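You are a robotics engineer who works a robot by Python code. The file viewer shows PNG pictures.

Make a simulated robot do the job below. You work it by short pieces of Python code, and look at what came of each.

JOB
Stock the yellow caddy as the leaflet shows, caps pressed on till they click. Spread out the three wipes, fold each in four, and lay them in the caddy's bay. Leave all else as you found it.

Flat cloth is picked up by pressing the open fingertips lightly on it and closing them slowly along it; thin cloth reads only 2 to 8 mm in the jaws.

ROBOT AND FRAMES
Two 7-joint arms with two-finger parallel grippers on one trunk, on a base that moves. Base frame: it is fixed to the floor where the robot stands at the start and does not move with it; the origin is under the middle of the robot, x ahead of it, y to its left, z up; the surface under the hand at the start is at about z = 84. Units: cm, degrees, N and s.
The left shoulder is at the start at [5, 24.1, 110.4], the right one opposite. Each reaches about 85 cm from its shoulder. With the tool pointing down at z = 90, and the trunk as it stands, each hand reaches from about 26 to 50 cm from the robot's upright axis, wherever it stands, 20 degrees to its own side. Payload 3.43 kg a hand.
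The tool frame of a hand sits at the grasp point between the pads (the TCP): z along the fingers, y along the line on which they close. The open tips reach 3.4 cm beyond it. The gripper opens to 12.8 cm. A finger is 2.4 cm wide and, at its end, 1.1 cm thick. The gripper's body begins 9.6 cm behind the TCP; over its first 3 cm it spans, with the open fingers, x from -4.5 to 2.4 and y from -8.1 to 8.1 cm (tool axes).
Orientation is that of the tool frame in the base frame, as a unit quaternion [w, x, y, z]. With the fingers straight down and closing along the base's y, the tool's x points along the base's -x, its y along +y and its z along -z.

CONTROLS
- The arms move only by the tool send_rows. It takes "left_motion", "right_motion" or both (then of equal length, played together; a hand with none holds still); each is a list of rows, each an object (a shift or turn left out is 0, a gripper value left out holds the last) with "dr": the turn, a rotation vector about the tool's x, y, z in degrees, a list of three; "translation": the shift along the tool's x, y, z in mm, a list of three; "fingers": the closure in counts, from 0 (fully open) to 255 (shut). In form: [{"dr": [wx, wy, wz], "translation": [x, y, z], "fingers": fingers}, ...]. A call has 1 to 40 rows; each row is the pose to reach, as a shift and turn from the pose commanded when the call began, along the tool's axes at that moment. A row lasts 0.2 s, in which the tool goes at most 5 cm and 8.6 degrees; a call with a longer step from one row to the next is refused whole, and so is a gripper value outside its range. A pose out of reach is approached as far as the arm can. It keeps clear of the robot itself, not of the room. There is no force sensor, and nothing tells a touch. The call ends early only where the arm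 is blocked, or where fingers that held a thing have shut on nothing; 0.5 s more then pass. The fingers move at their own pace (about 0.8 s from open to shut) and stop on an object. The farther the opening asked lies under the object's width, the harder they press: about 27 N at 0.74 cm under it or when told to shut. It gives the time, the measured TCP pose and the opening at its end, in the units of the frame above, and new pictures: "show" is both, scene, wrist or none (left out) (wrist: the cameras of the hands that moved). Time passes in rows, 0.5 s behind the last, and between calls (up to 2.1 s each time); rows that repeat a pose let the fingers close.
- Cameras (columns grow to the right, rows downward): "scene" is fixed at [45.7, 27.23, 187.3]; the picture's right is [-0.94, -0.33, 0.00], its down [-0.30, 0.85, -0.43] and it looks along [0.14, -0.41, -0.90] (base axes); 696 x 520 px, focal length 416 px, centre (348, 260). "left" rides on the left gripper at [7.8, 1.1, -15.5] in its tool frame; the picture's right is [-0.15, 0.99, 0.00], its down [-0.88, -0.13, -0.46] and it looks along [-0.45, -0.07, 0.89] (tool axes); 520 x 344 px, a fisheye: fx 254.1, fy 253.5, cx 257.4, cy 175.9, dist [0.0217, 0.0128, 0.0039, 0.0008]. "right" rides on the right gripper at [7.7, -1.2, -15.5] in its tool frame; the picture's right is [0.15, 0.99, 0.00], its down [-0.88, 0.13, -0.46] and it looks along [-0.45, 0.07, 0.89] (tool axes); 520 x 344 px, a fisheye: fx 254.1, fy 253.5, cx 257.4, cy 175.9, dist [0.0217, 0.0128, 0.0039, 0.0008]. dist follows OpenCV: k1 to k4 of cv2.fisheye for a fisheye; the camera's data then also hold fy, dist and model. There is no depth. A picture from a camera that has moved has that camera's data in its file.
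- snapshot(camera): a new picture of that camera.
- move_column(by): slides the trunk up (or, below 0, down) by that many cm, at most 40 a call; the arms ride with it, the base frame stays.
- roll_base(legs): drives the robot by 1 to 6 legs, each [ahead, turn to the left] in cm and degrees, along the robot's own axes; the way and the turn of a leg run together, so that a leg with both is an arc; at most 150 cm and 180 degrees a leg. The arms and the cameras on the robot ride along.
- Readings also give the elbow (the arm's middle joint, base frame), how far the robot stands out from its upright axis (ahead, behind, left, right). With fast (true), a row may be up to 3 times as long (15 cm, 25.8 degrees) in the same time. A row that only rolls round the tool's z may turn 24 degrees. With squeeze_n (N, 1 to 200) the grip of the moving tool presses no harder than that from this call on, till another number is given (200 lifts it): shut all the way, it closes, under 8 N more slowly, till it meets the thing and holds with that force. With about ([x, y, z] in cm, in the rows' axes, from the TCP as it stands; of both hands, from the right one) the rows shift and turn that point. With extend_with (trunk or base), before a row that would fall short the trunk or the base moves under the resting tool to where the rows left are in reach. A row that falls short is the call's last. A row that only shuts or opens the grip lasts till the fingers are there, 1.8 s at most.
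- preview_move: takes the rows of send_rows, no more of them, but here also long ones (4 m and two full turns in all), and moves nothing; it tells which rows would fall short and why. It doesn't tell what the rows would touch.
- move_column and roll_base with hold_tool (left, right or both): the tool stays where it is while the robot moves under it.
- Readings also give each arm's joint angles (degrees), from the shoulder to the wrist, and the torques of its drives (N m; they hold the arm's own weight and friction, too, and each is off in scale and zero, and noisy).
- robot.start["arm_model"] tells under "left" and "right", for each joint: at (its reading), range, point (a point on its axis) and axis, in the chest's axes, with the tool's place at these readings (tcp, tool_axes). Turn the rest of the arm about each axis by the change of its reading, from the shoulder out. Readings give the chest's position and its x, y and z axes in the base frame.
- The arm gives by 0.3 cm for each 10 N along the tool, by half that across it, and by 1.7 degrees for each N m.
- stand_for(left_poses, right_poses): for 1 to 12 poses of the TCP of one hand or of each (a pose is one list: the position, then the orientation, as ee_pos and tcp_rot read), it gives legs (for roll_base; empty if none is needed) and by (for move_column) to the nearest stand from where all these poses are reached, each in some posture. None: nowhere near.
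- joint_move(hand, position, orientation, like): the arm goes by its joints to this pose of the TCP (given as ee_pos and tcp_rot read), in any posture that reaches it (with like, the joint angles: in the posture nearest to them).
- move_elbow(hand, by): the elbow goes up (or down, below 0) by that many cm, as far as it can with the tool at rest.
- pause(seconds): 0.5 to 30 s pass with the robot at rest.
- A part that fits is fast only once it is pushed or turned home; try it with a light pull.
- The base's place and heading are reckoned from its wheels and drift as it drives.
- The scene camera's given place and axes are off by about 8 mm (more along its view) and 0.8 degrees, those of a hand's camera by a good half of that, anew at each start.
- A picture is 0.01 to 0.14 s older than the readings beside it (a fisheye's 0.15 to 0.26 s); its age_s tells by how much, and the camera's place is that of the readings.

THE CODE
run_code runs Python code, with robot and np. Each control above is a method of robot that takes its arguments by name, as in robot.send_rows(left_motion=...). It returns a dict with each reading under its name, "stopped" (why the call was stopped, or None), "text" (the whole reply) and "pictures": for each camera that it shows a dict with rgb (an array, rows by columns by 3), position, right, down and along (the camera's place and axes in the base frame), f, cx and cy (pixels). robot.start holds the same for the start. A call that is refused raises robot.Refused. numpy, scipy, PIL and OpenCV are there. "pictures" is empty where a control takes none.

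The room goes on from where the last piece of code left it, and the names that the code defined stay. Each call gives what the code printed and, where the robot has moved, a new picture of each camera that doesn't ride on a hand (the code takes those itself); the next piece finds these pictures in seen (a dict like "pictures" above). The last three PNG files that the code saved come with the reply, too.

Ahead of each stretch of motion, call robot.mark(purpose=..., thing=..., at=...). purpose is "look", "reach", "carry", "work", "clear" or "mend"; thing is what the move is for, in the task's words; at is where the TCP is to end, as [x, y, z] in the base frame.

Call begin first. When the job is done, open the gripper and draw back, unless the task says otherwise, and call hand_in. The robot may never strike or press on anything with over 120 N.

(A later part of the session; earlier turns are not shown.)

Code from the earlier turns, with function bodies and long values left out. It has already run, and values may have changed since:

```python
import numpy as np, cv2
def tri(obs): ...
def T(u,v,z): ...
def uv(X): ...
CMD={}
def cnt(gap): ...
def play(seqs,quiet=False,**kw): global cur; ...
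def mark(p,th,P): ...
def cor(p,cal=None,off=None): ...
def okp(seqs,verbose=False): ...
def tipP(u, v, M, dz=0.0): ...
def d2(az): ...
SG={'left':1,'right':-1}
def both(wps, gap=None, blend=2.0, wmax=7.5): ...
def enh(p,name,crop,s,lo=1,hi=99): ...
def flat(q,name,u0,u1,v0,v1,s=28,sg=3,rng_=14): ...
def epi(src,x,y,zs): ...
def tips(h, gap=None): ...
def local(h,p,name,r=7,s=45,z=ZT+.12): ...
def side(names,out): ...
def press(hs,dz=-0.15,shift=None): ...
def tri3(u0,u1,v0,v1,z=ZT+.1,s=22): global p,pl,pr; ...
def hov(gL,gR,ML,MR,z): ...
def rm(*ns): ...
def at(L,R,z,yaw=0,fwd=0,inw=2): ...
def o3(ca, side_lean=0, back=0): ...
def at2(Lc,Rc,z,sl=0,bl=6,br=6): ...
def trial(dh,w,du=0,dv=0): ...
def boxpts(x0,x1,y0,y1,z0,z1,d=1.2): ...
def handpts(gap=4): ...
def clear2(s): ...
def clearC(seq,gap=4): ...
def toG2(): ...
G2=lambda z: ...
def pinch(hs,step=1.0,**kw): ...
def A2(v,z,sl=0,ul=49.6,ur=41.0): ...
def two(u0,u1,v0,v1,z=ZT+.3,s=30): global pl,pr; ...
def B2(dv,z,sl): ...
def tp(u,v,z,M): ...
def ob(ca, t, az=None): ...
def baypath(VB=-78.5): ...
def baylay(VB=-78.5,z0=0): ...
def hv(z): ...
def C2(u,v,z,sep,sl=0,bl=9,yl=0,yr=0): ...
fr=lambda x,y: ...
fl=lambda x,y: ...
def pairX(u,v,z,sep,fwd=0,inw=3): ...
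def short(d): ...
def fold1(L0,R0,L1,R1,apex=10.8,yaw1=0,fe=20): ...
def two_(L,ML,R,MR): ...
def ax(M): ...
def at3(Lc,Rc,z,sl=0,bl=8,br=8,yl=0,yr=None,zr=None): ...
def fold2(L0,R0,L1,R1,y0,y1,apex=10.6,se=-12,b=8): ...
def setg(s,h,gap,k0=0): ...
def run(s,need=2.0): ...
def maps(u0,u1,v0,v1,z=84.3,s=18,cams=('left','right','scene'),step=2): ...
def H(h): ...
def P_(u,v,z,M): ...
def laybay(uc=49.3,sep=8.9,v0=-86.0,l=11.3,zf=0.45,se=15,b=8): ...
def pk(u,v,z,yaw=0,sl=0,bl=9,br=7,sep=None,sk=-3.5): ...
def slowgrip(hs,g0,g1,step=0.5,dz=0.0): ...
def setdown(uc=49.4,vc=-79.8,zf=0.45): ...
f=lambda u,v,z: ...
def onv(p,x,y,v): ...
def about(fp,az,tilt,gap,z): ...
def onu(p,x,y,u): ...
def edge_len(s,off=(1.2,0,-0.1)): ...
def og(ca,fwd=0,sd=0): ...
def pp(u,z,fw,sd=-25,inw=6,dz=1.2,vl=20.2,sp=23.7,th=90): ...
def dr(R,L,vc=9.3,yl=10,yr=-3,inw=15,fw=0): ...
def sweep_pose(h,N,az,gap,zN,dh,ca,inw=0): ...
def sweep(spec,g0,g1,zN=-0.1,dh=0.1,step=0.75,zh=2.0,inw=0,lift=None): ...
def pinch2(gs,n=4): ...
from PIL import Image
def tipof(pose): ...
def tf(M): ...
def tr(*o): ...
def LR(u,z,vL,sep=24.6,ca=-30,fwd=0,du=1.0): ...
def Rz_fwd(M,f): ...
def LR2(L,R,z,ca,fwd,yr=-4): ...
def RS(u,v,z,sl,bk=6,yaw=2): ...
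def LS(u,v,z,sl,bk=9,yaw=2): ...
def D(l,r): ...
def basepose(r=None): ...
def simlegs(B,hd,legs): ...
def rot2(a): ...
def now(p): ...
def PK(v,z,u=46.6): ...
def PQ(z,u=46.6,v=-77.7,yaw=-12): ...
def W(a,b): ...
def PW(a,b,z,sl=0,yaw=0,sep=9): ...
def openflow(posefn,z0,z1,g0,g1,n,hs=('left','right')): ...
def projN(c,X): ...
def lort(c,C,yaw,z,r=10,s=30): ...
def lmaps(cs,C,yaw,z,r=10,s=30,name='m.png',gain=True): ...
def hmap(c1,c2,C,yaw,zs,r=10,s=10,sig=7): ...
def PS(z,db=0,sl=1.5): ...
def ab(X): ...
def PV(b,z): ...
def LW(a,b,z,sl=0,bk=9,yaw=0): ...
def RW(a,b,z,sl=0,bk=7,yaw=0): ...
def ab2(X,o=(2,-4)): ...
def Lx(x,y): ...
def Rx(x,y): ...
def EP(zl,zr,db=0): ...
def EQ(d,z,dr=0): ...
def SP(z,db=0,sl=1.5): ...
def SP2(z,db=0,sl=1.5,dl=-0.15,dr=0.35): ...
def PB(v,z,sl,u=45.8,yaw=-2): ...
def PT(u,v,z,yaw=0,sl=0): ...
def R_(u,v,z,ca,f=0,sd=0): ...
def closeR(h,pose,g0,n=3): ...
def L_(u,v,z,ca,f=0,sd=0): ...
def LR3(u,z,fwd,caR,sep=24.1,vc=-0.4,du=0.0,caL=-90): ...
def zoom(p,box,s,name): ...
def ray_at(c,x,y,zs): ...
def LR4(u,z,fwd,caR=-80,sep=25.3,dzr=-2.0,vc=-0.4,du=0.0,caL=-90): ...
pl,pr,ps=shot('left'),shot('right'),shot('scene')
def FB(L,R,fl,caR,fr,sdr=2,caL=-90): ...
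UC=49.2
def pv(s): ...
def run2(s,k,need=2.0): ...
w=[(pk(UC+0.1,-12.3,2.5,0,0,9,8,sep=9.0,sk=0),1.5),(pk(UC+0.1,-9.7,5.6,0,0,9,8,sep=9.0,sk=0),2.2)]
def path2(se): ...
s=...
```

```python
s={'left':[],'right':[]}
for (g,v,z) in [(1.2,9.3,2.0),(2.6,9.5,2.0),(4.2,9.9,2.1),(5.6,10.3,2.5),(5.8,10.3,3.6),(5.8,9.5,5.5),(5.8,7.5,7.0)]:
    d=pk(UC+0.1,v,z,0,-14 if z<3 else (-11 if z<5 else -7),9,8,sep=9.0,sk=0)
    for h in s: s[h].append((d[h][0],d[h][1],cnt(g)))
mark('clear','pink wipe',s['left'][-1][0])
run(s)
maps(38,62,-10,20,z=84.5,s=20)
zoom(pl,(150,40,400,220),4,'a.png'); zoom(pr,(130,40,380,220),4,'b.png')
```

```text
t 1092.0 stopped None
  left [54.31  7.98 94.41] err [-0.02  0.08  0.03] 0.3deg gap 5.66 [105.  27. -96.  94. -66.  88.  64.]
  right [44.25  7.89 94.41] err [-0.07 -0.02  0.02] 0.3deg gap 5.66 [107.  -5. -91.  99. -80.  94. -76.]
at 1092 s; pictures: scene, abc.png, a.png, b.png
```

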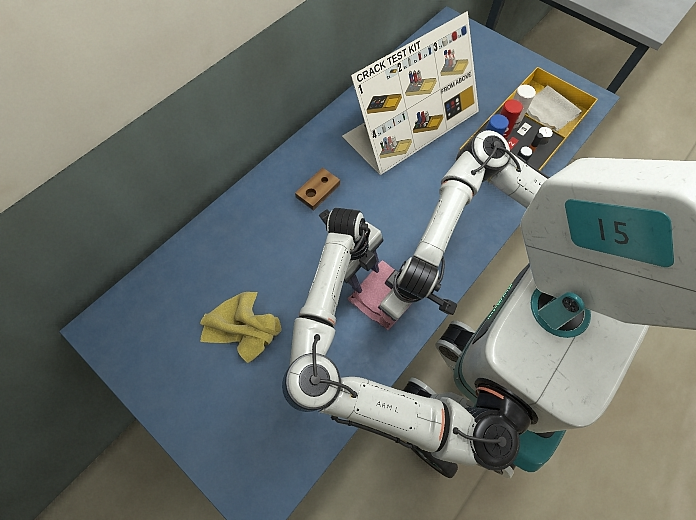

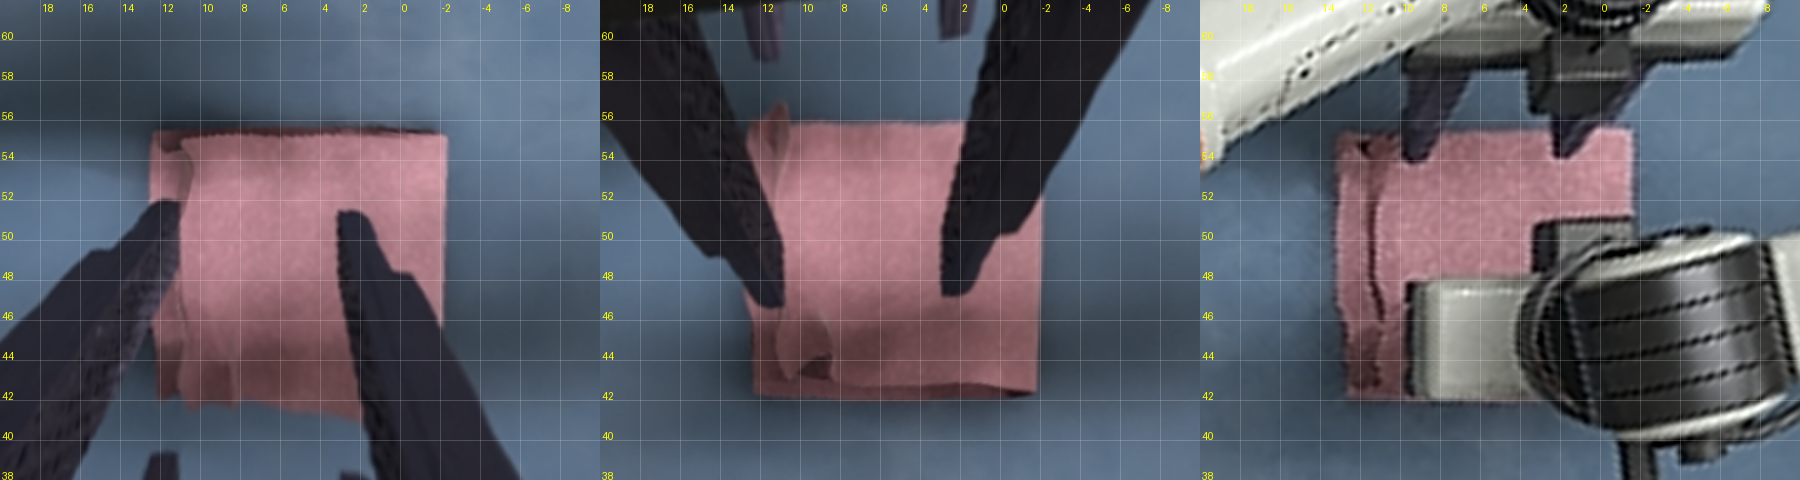

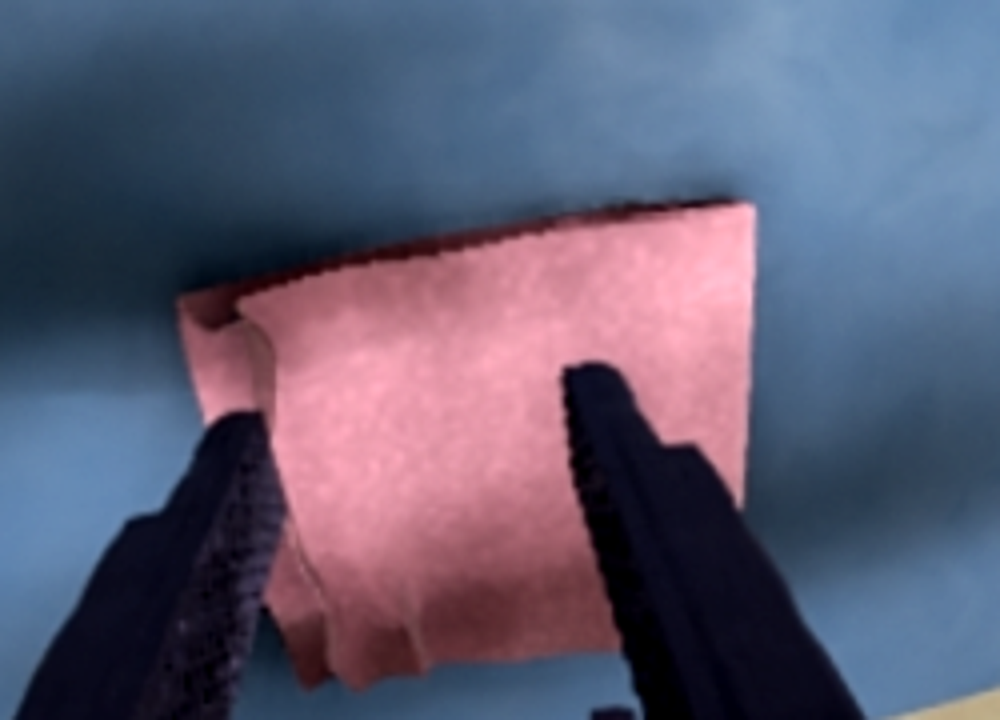

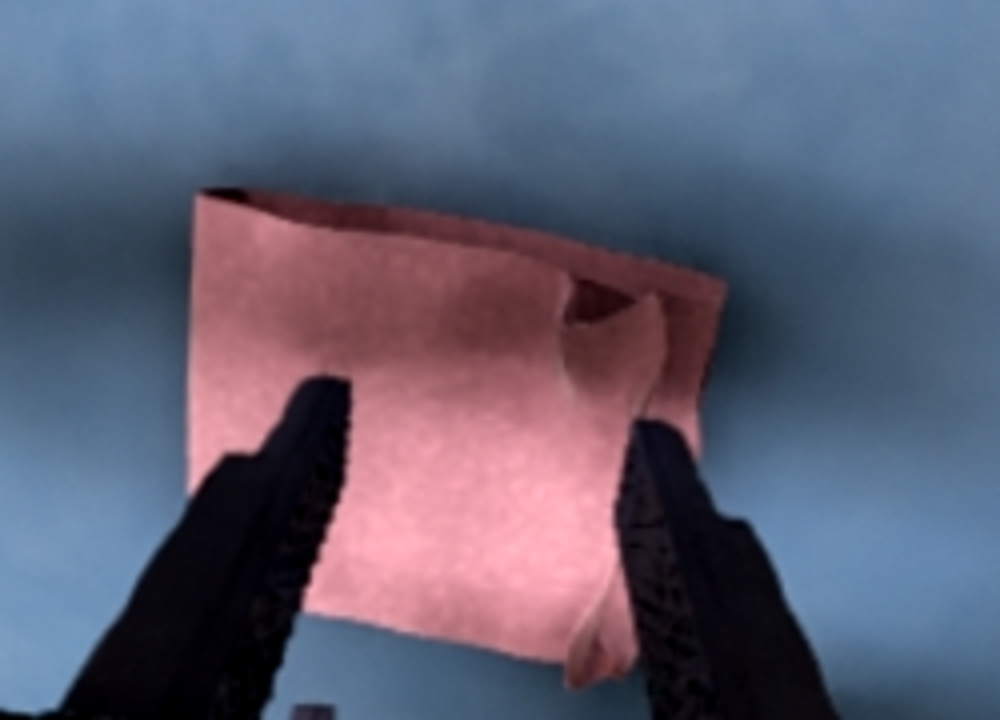

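```python
cl,cr=cor(pl),cor(pr)
for a,b in [((210,116.3),(272.5,212)),((240,212),(293.75,113.25)),((257.5,207),(272.5,108)),((338.5,91.5),(205,193))]:
    print(np.round(uv(tri([(cl,*a),(cr,*b)])[0]),2),tri([(cl,*a),(cr,*b)])[1])
zoom(pl,(185,100,275,220),8,'a.png'); zoom(pr,(250,95,330,220),8,'b.png')
```

```text
[55.42 10.73 86.06] [0.08, 0.08]
[42.62 10.38 85.66] [0.18, 0.18]
[42.63  8.22 85.38] [0.21, 0.21]
[55.66  0.21 85.82] [1.85, 1.85]
at 1092 s; pictures: a.png, b.png
```

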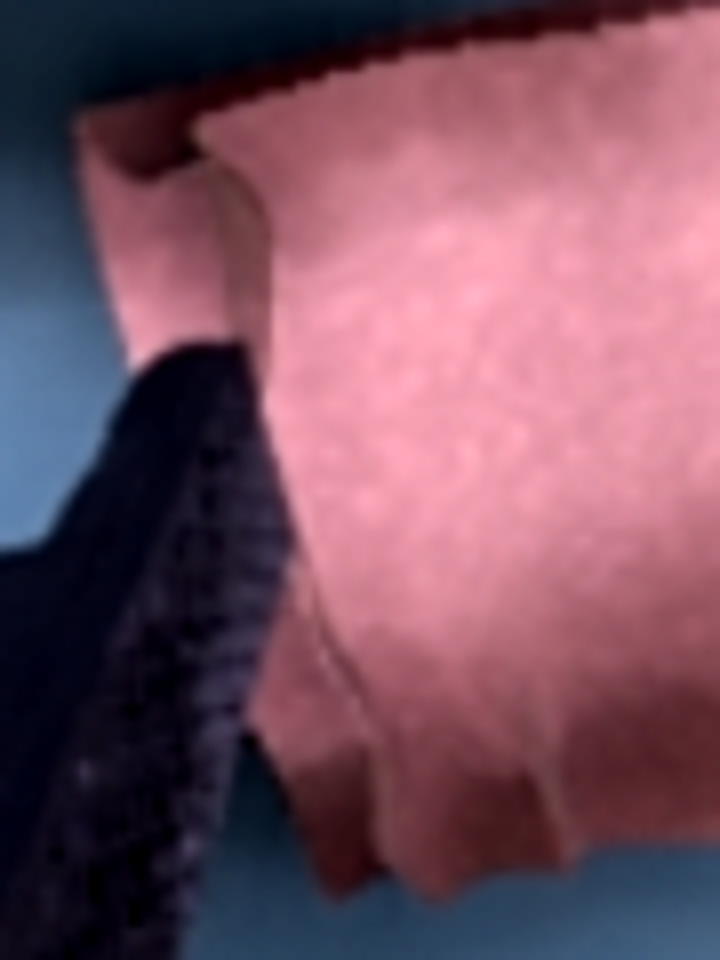

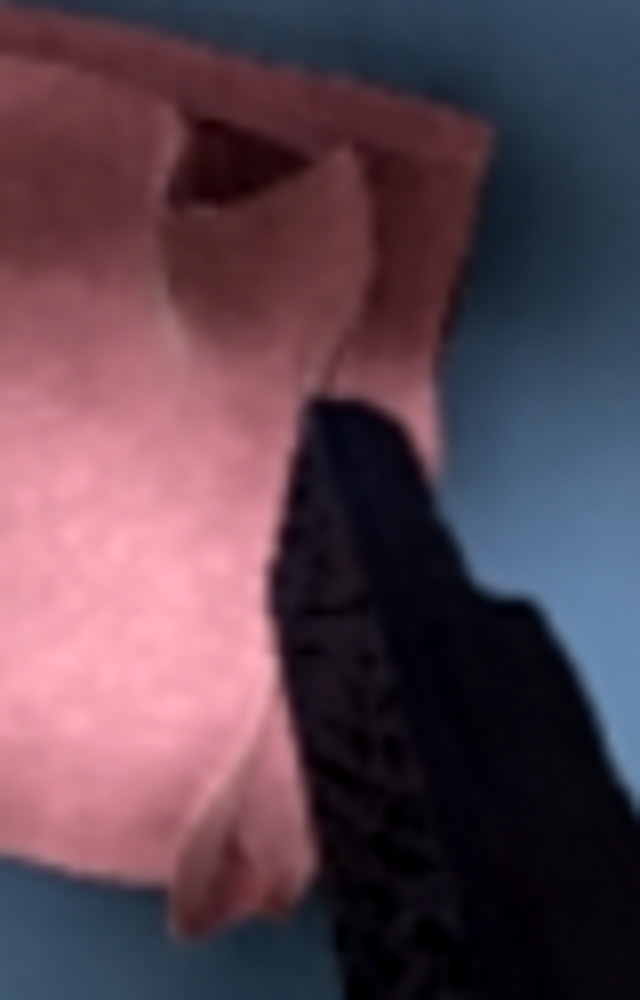

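```python
spec={'left':((53.6,4.0),90,0),'right':((44.2,4.0),90,180)}
s=sweep(spec,0.8,7.6,zN=0.15,dh=0.6,step=0.75,zh=2.6,inw=-8)
# close the fingers only gradually on the way down
print(len(s['left']),clear2(s).min())
mark('work','pink wipe',s['left'][-1][0])
for h in s:
    P,M,g=s[h][-1]
    s[h]+= [(P+[0,0,1.0],M,g),(P+[0,0,3.0],M,g),(P+[0,0,5.0],M,g)]
run(s)
maps(38,62,-10,20,z=84.5,s=20)
zoom(pl,(150,40,400,220),4,'a.png'); zoom(pr,(130,40,380,220),4,'b.png')
```

```text
20 3.3
t 1097.1 stopped None
  left [54.06  8.81 93.09] err [-0.01  0.09  0.03] 0.0deg gap 7.62 [ 106.   21. -100.   93.  -69.   92.   68.]
  right [43.66  8.72 93.11] err [-0.07 -0.01  0.05] 0.3deg gap 7.62 [102.   1. -89. 107. -86.  86. -72.]
at 1097 s; pictures: scene, abc.png, a.png, b.png
```

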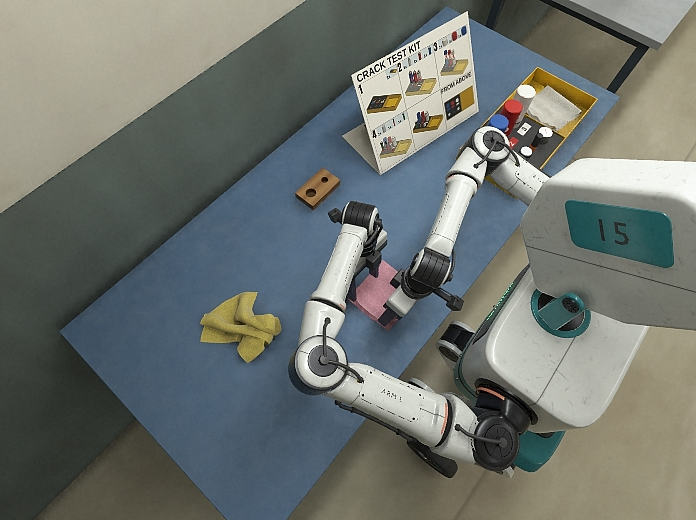

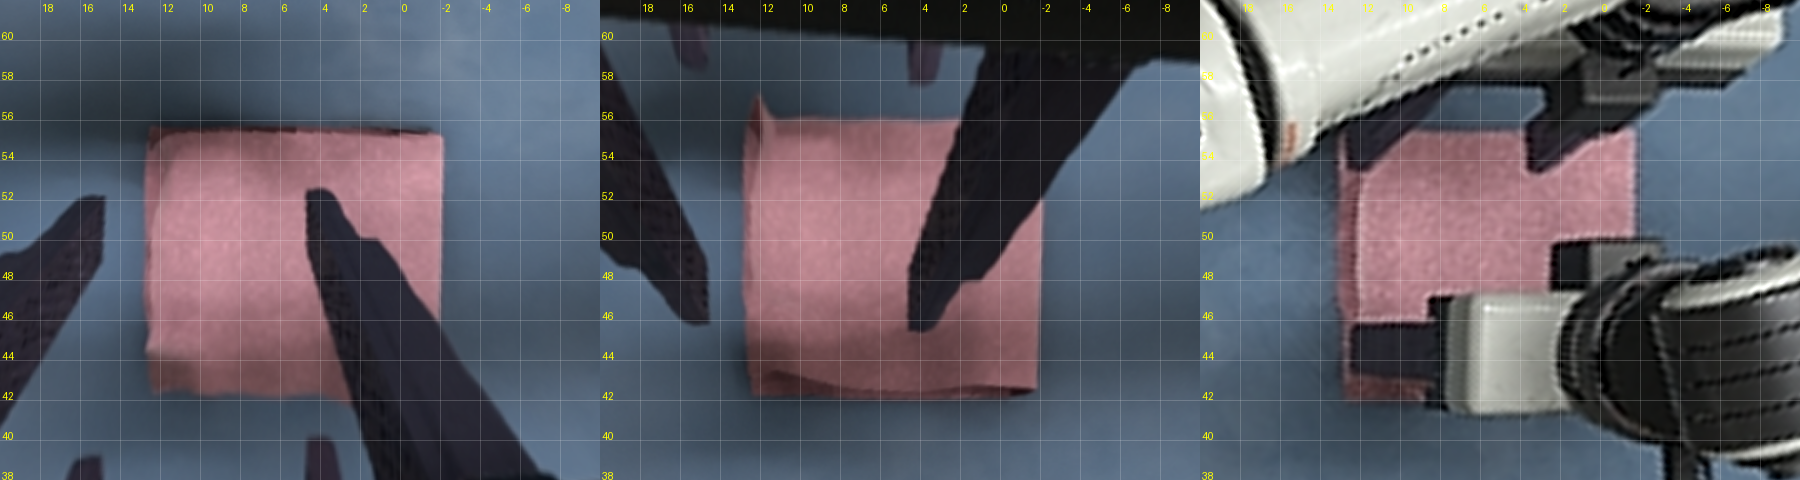

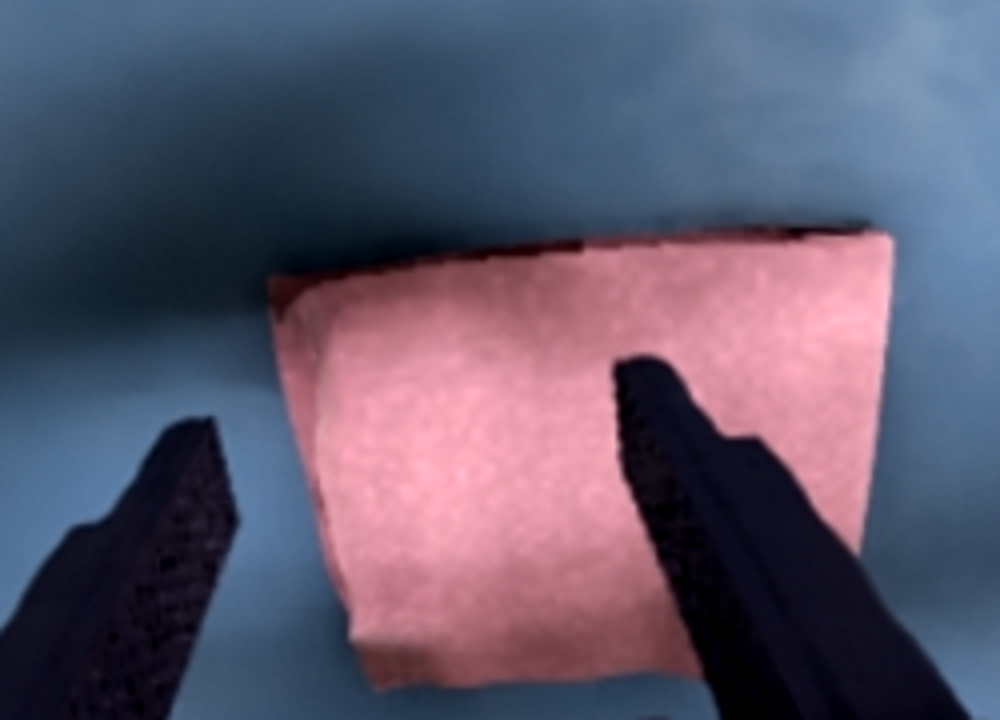

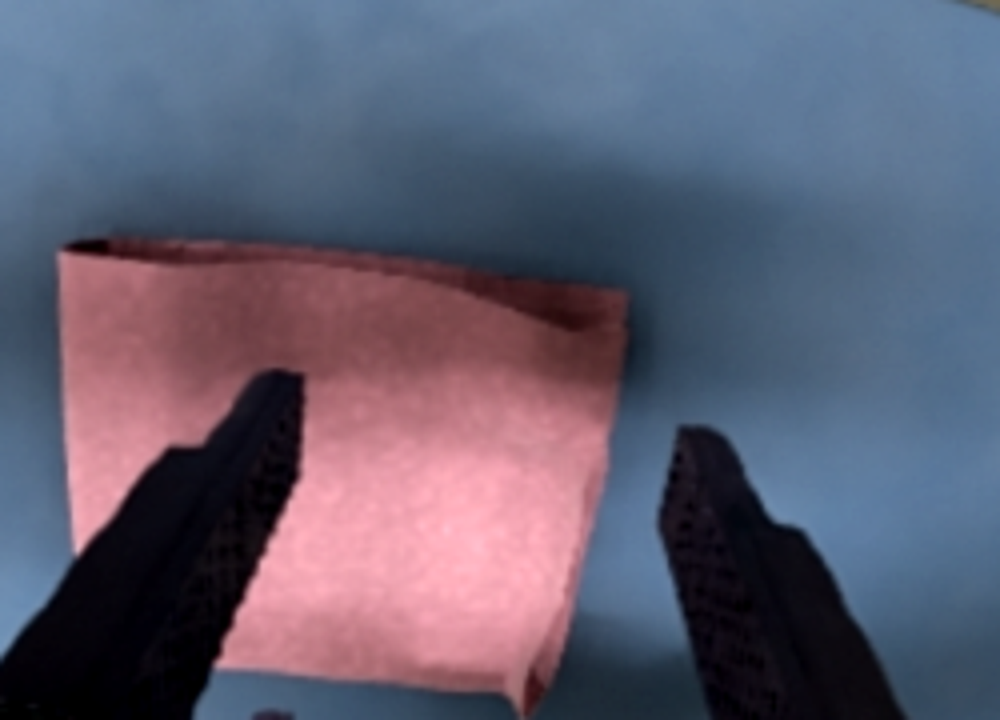

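```python
UC=48.85; VC=2.4; G=5.6
w=[(pk(UC,VC+0.6,3.6,0,0,9,8,sep=9.0,sk=0),2.6),(pk(UC,VC,2.2,0,0,9,8,sep=9.0,sk=0),1.2),(pk(UC,VC,1.1,0,0,9,8,sep=9.0,sk=0),0.9)]
s=both(w,blend=1.0); setg(s,'left',G); setg(s,'right',G)
for h in s:
    P,M,g=s[h][-1]; t=uv(P+3.4*M[:,2])
    s[h]=s[h]+[(tipP(t[0],t[1],M,0.35),M,g),(tipP(t[0],t[1],M,-0.05),M,g)]
mark('reach','pink wipe',s['left'][-1][0])
run(s)
maps(38,62,-10,20,z=84.5,s=20)
```

```text
t 1099.0 stopped None
  left [53.86  2.4  88.02] err [-0.03 -0.    0.47] 0.5deg gap 5.6 [ 100.   13. -102.   88.  -71.   84.   70.]
  right [43.8   2.43 87.81] err [-0.07  0.03  0.28] 0.4deg gap 5.6 [ 99.   9. -96. 117. -92.  84. -71.]
at 1099 s; pictures: scene, abc.png
```

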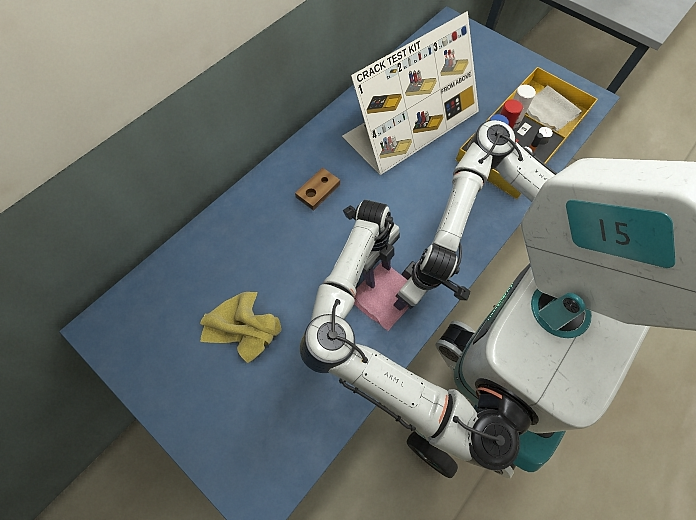

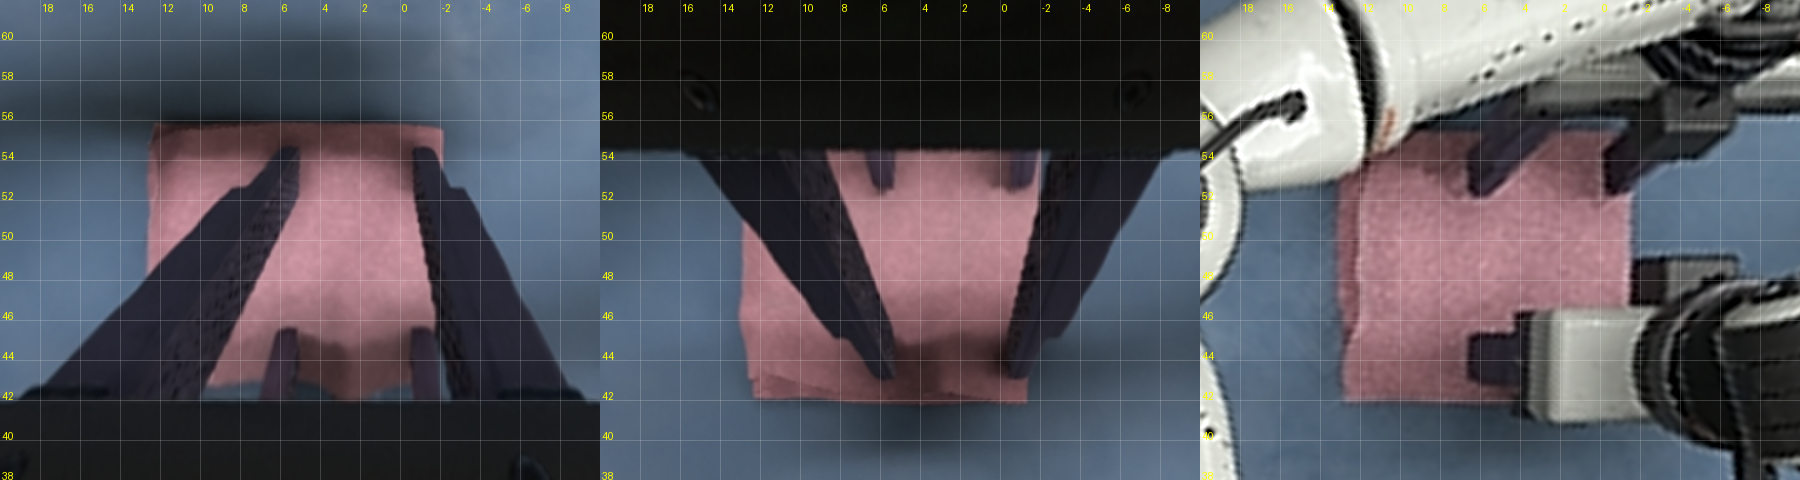

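```python
pinch2({'left':G,'right':G},4)
maps(38,62,-10,20,z=84.5,s=20)
zoom(pl,(150,60,400,220),4,'a.png'); zoom(pr,(130,60,380,220),4,'b.png')
```

```text
t 1106.7 stopped None
  left [53.81  2.29 88.04] err [-0.07 -0.11  0.49] 0.2deg gap 0.45 [ 100.   13. -102.   87.  -71.   84.   70.]
  right [43.83  2.49 87.8 ] err [-0.05  0.09  0.27] 0.3deg gap 1.29 [ 99.   9. -96. 116. -91.  84. -72.]
at 1107 s; pictures: scene, abc.png, a.png, b.png
```

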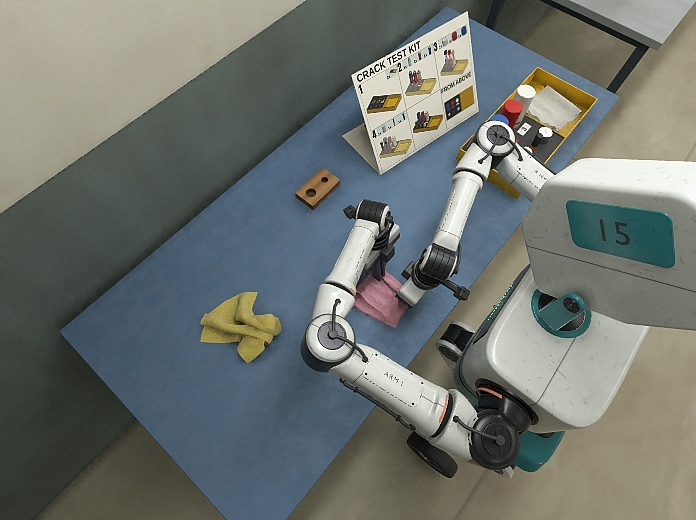

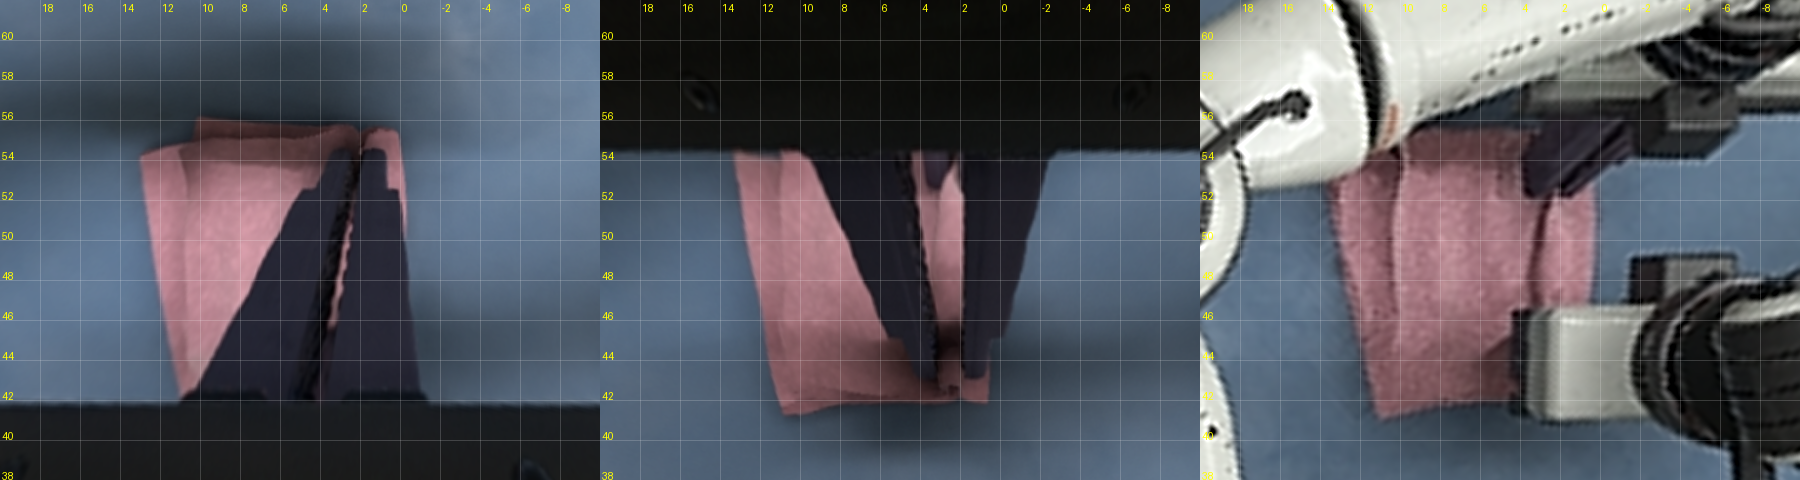

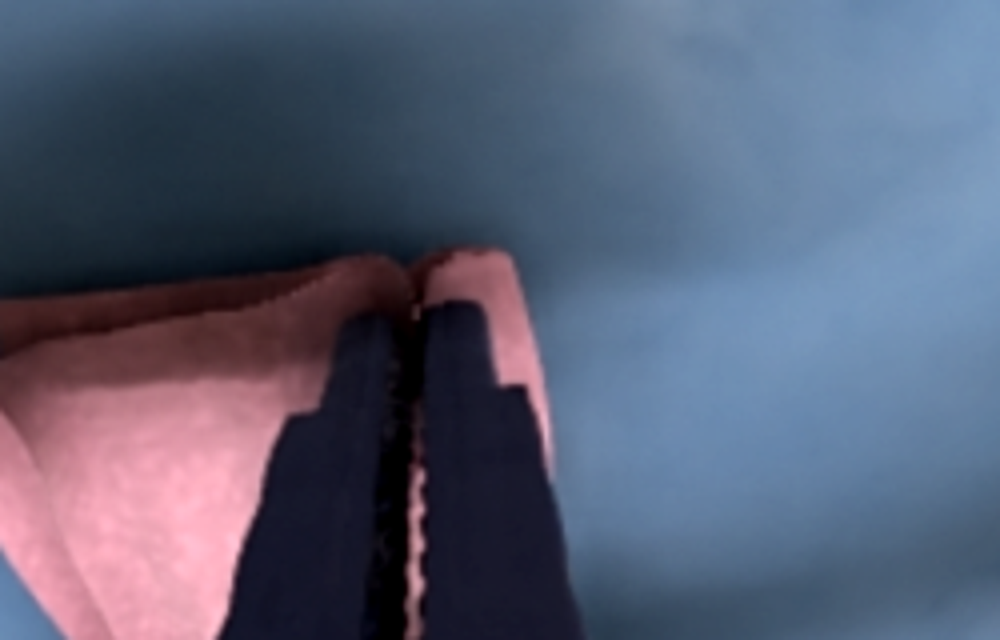

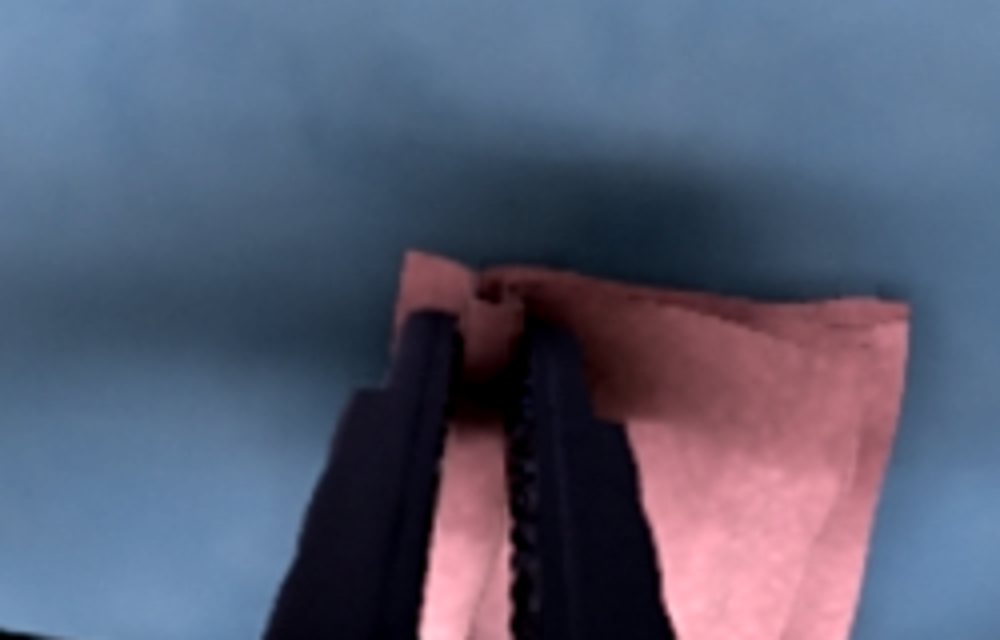

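```python
mark('mend','pink wipe',H('left')[0])
s={h:[(H(h)[0]+[0,0,0.003*i],H(h)[1],cnt(g)) for i,g in enumerate([1.6,2.4,3.2,4.0,4.8,5.6,5.6])] for h in SG}
for h in SG: s[h]=[(CMD[h][0]+np.array(T(0.02*(i%2),0,0))-np.array(T(0,0,0))+[0,0,0.02*(i%2)],CMD[h][1],r[2]) for i,r in enumerate(s[h])]
play(s)
maps(38,62,-10,20,z=84.5,s=20)
zoom(pl,(130,60,400,220),4,'a.png'); zoom(pr,(130,60,400,220),4,'b.png')
```

```text
t 1110.3 stopped None
  left [53.86  2.45 88.  ] err [-0.03  0.05  0.45] 0.3deg gap 5.57 [ 100.   13. -102.   88.  -71.   84.   70.]
  right [43.81  2.43 87.79] err [-0.07  0.03  0.26] 0.3deg gap 5.63 [ 99.  10. -96. 117. -92.  84. -71.]
at 1110 s; pictures: scene, abc.png, a.png, b.png
```

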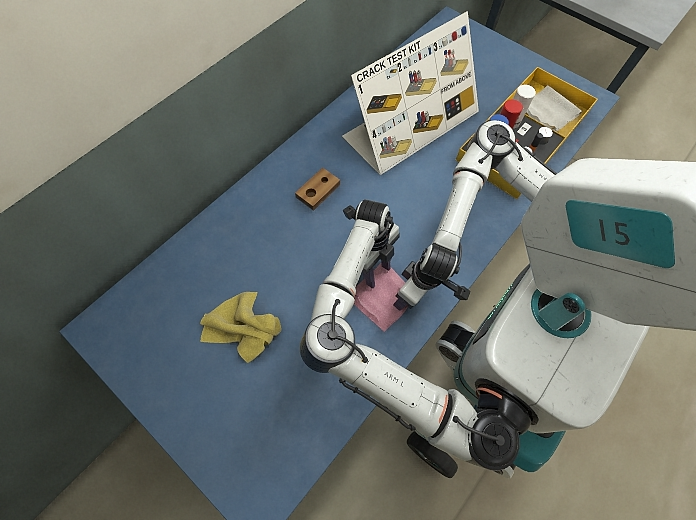

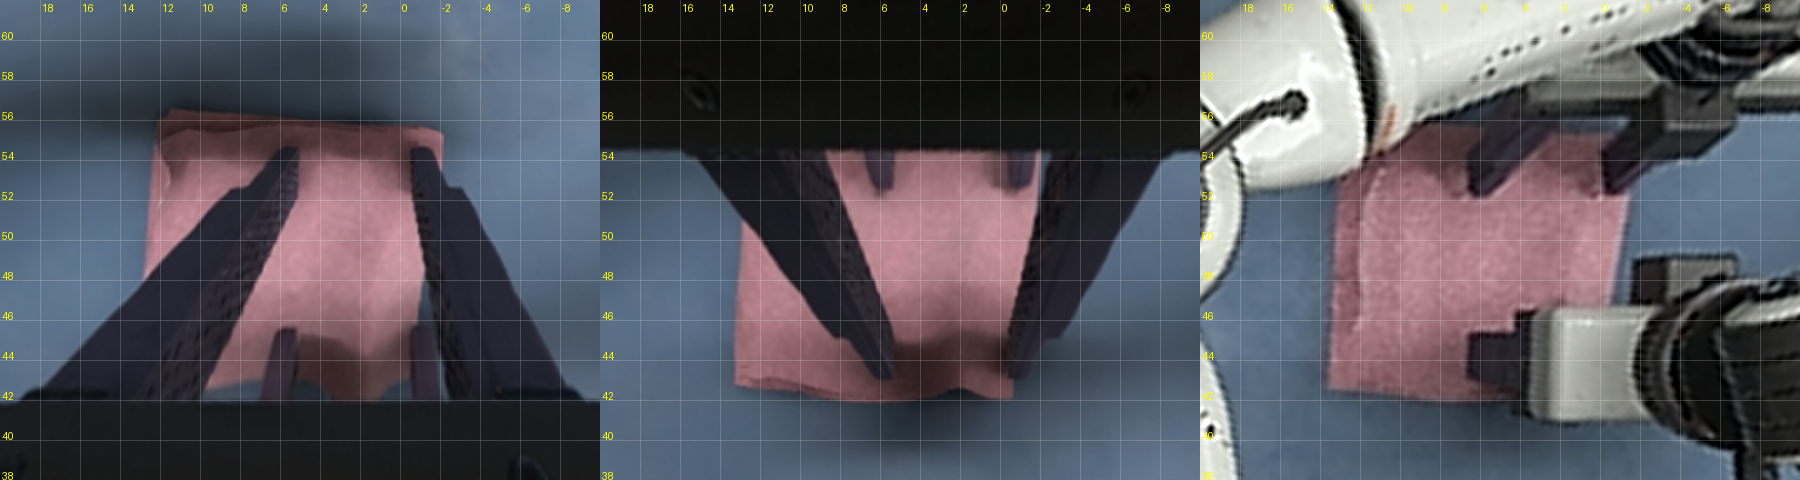

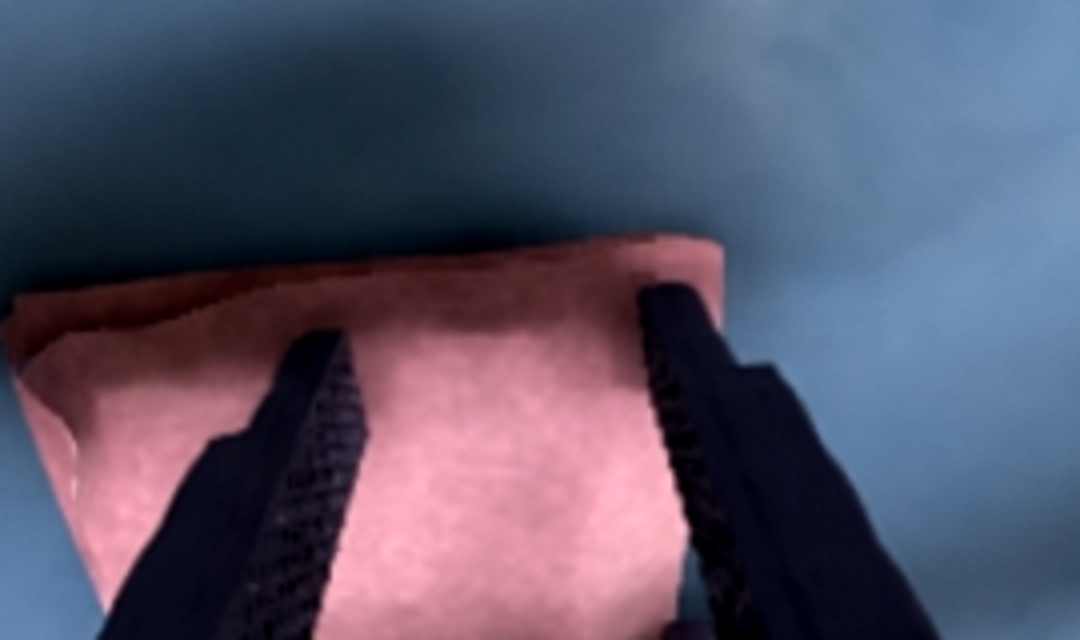

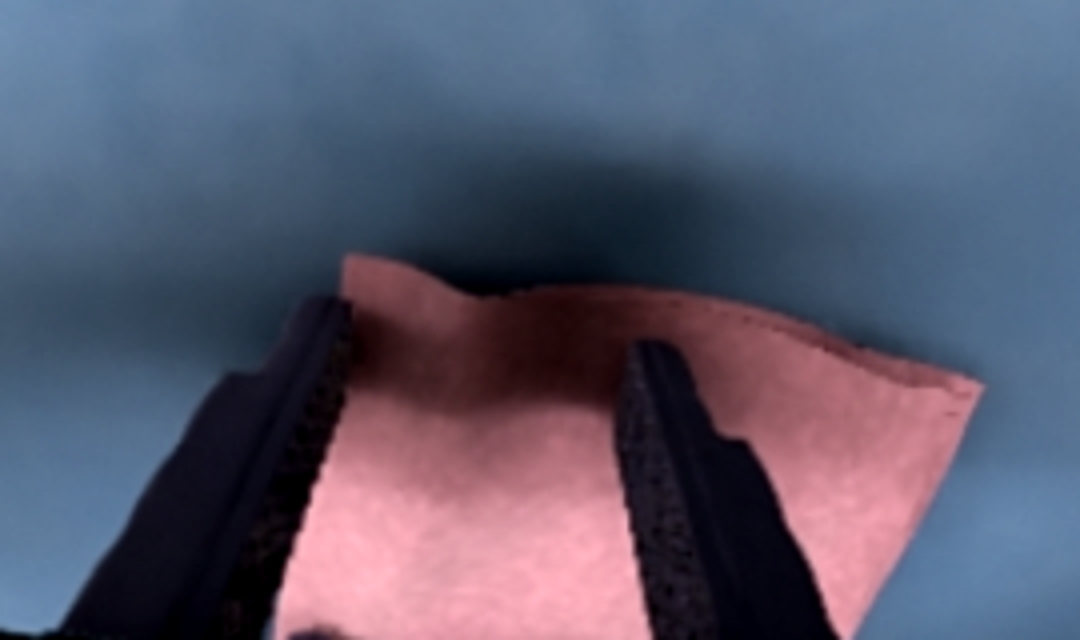

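```python
YW=-6.0; G=4.8
S0=np.array([48.8,-1.35]); n_=d2(90+YW)      # spine middle, inward direction
def PP(off,z,sl=0): 
    c=S0+n_*off; return pk(c[0],c[1],z,YW,sl,9,8,sep=8.8,sk=0)
off0=1.6+G/2
w=[(pk(UC,VC,1.9,0,0,9,8,sep=9.0,sk=0),1.2),(PP(off0,2.0),1.0),(PP(off0,1.1),0.9)]
s=both(w,blend=0.8); setg(s,'left',G,2); setg(s,'right',G,2)
def prs(d,dz): 
    o={}
    for h in d:
        P,M=d[h]; t=uv(P+3.4*M[:,2]); o[h]=(tipP(t[0],t[1],M,dz[h] if isinstance(dz,dict) else dz),M)
    return o
for dz in (0.45,{'left':0.08,'right':-0.05}):
    d=prs(PP(off0,0),dz)
    for h in s: s[h].append((*d[h],cnt(G)))
mark('reach','pink wipe',s['left'][-1][0])
run(s)
maps(38,62,-10,20,z=84.5,s=20)
```

```text
t 1111.9 stopped None
  left [54.11  2.14 88.05] err [-0.01  0.03  0.37] 0.4deg gap 4.79 [ 100.   12. -101.   86.  -72.   85.   64.]
  right [44.3   3.13 87.84] err [-0.07 -0.    0.31] 0.3deg gap 4.84 [ 99.   8. -96. 114. -91.  85. -66.]
at 1112 s; pictures: scene, abc.png
```

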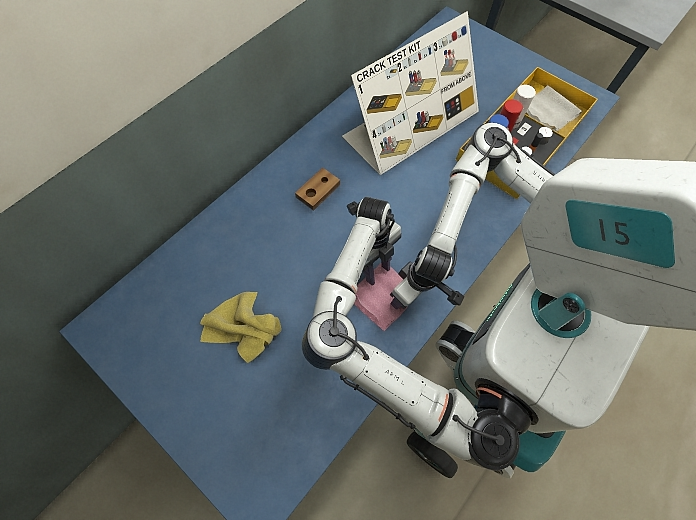

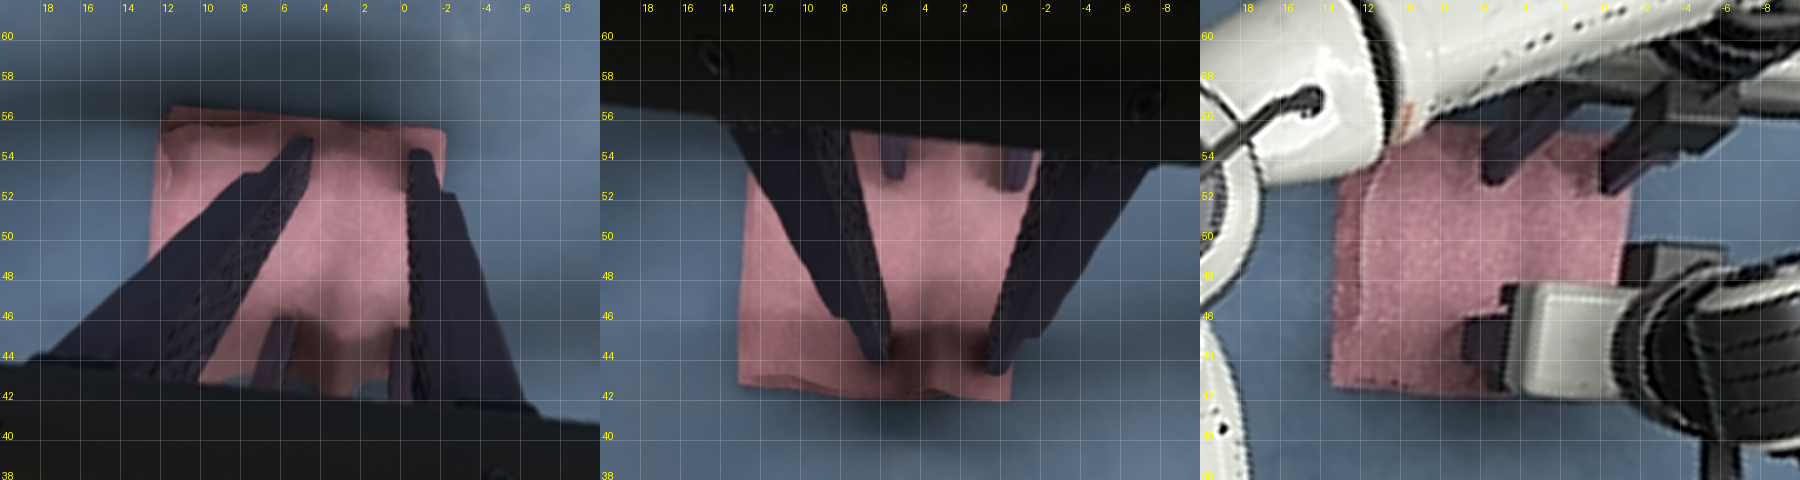

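```python
DZ={'left':0.08,'right':-0.05}
gs=[4.1,3.4,2.7,2.0,1.3,0.6,0.0,0.0]
s={h:[] for h in SG}
for i,g in enumerate(gs):
    gp=max(g,0.7)   # the hand follows the closing
    d=prs(PP(1.6+G-gp/2+0.01*i,0),DZ)
    for h in s: s[h].append((*d[h],cnt(g) if g>0 else 255))
mark('reach','pink wipe',s['left'][-1][0])
try: play(s)
except RuntimeError as e: print(e)
maps(38,62,-10,20,z=84.5,s=20)
zoom(pl,(130,60,400,220),4,'a.png'); zoom(pr,(130,60,400,220),4,'b.png')
```

```text
t 1118.7 stopped None
  left [54.27  4.2  88.04] err [-0.07 -0.02  0.36] 0.4deg gap 0.5 [ 100.   16. -101.   88.  -72.   86.   63.]
  right [44.56  5.22 87.86] err [-0.04 -0.03  0.33] 0.3deg gap 0.67 [ 99.   4. -96. 110. -91.  85. -66.]
at 1119 s; pictures: scene, abc.png, a.png, b.png
```

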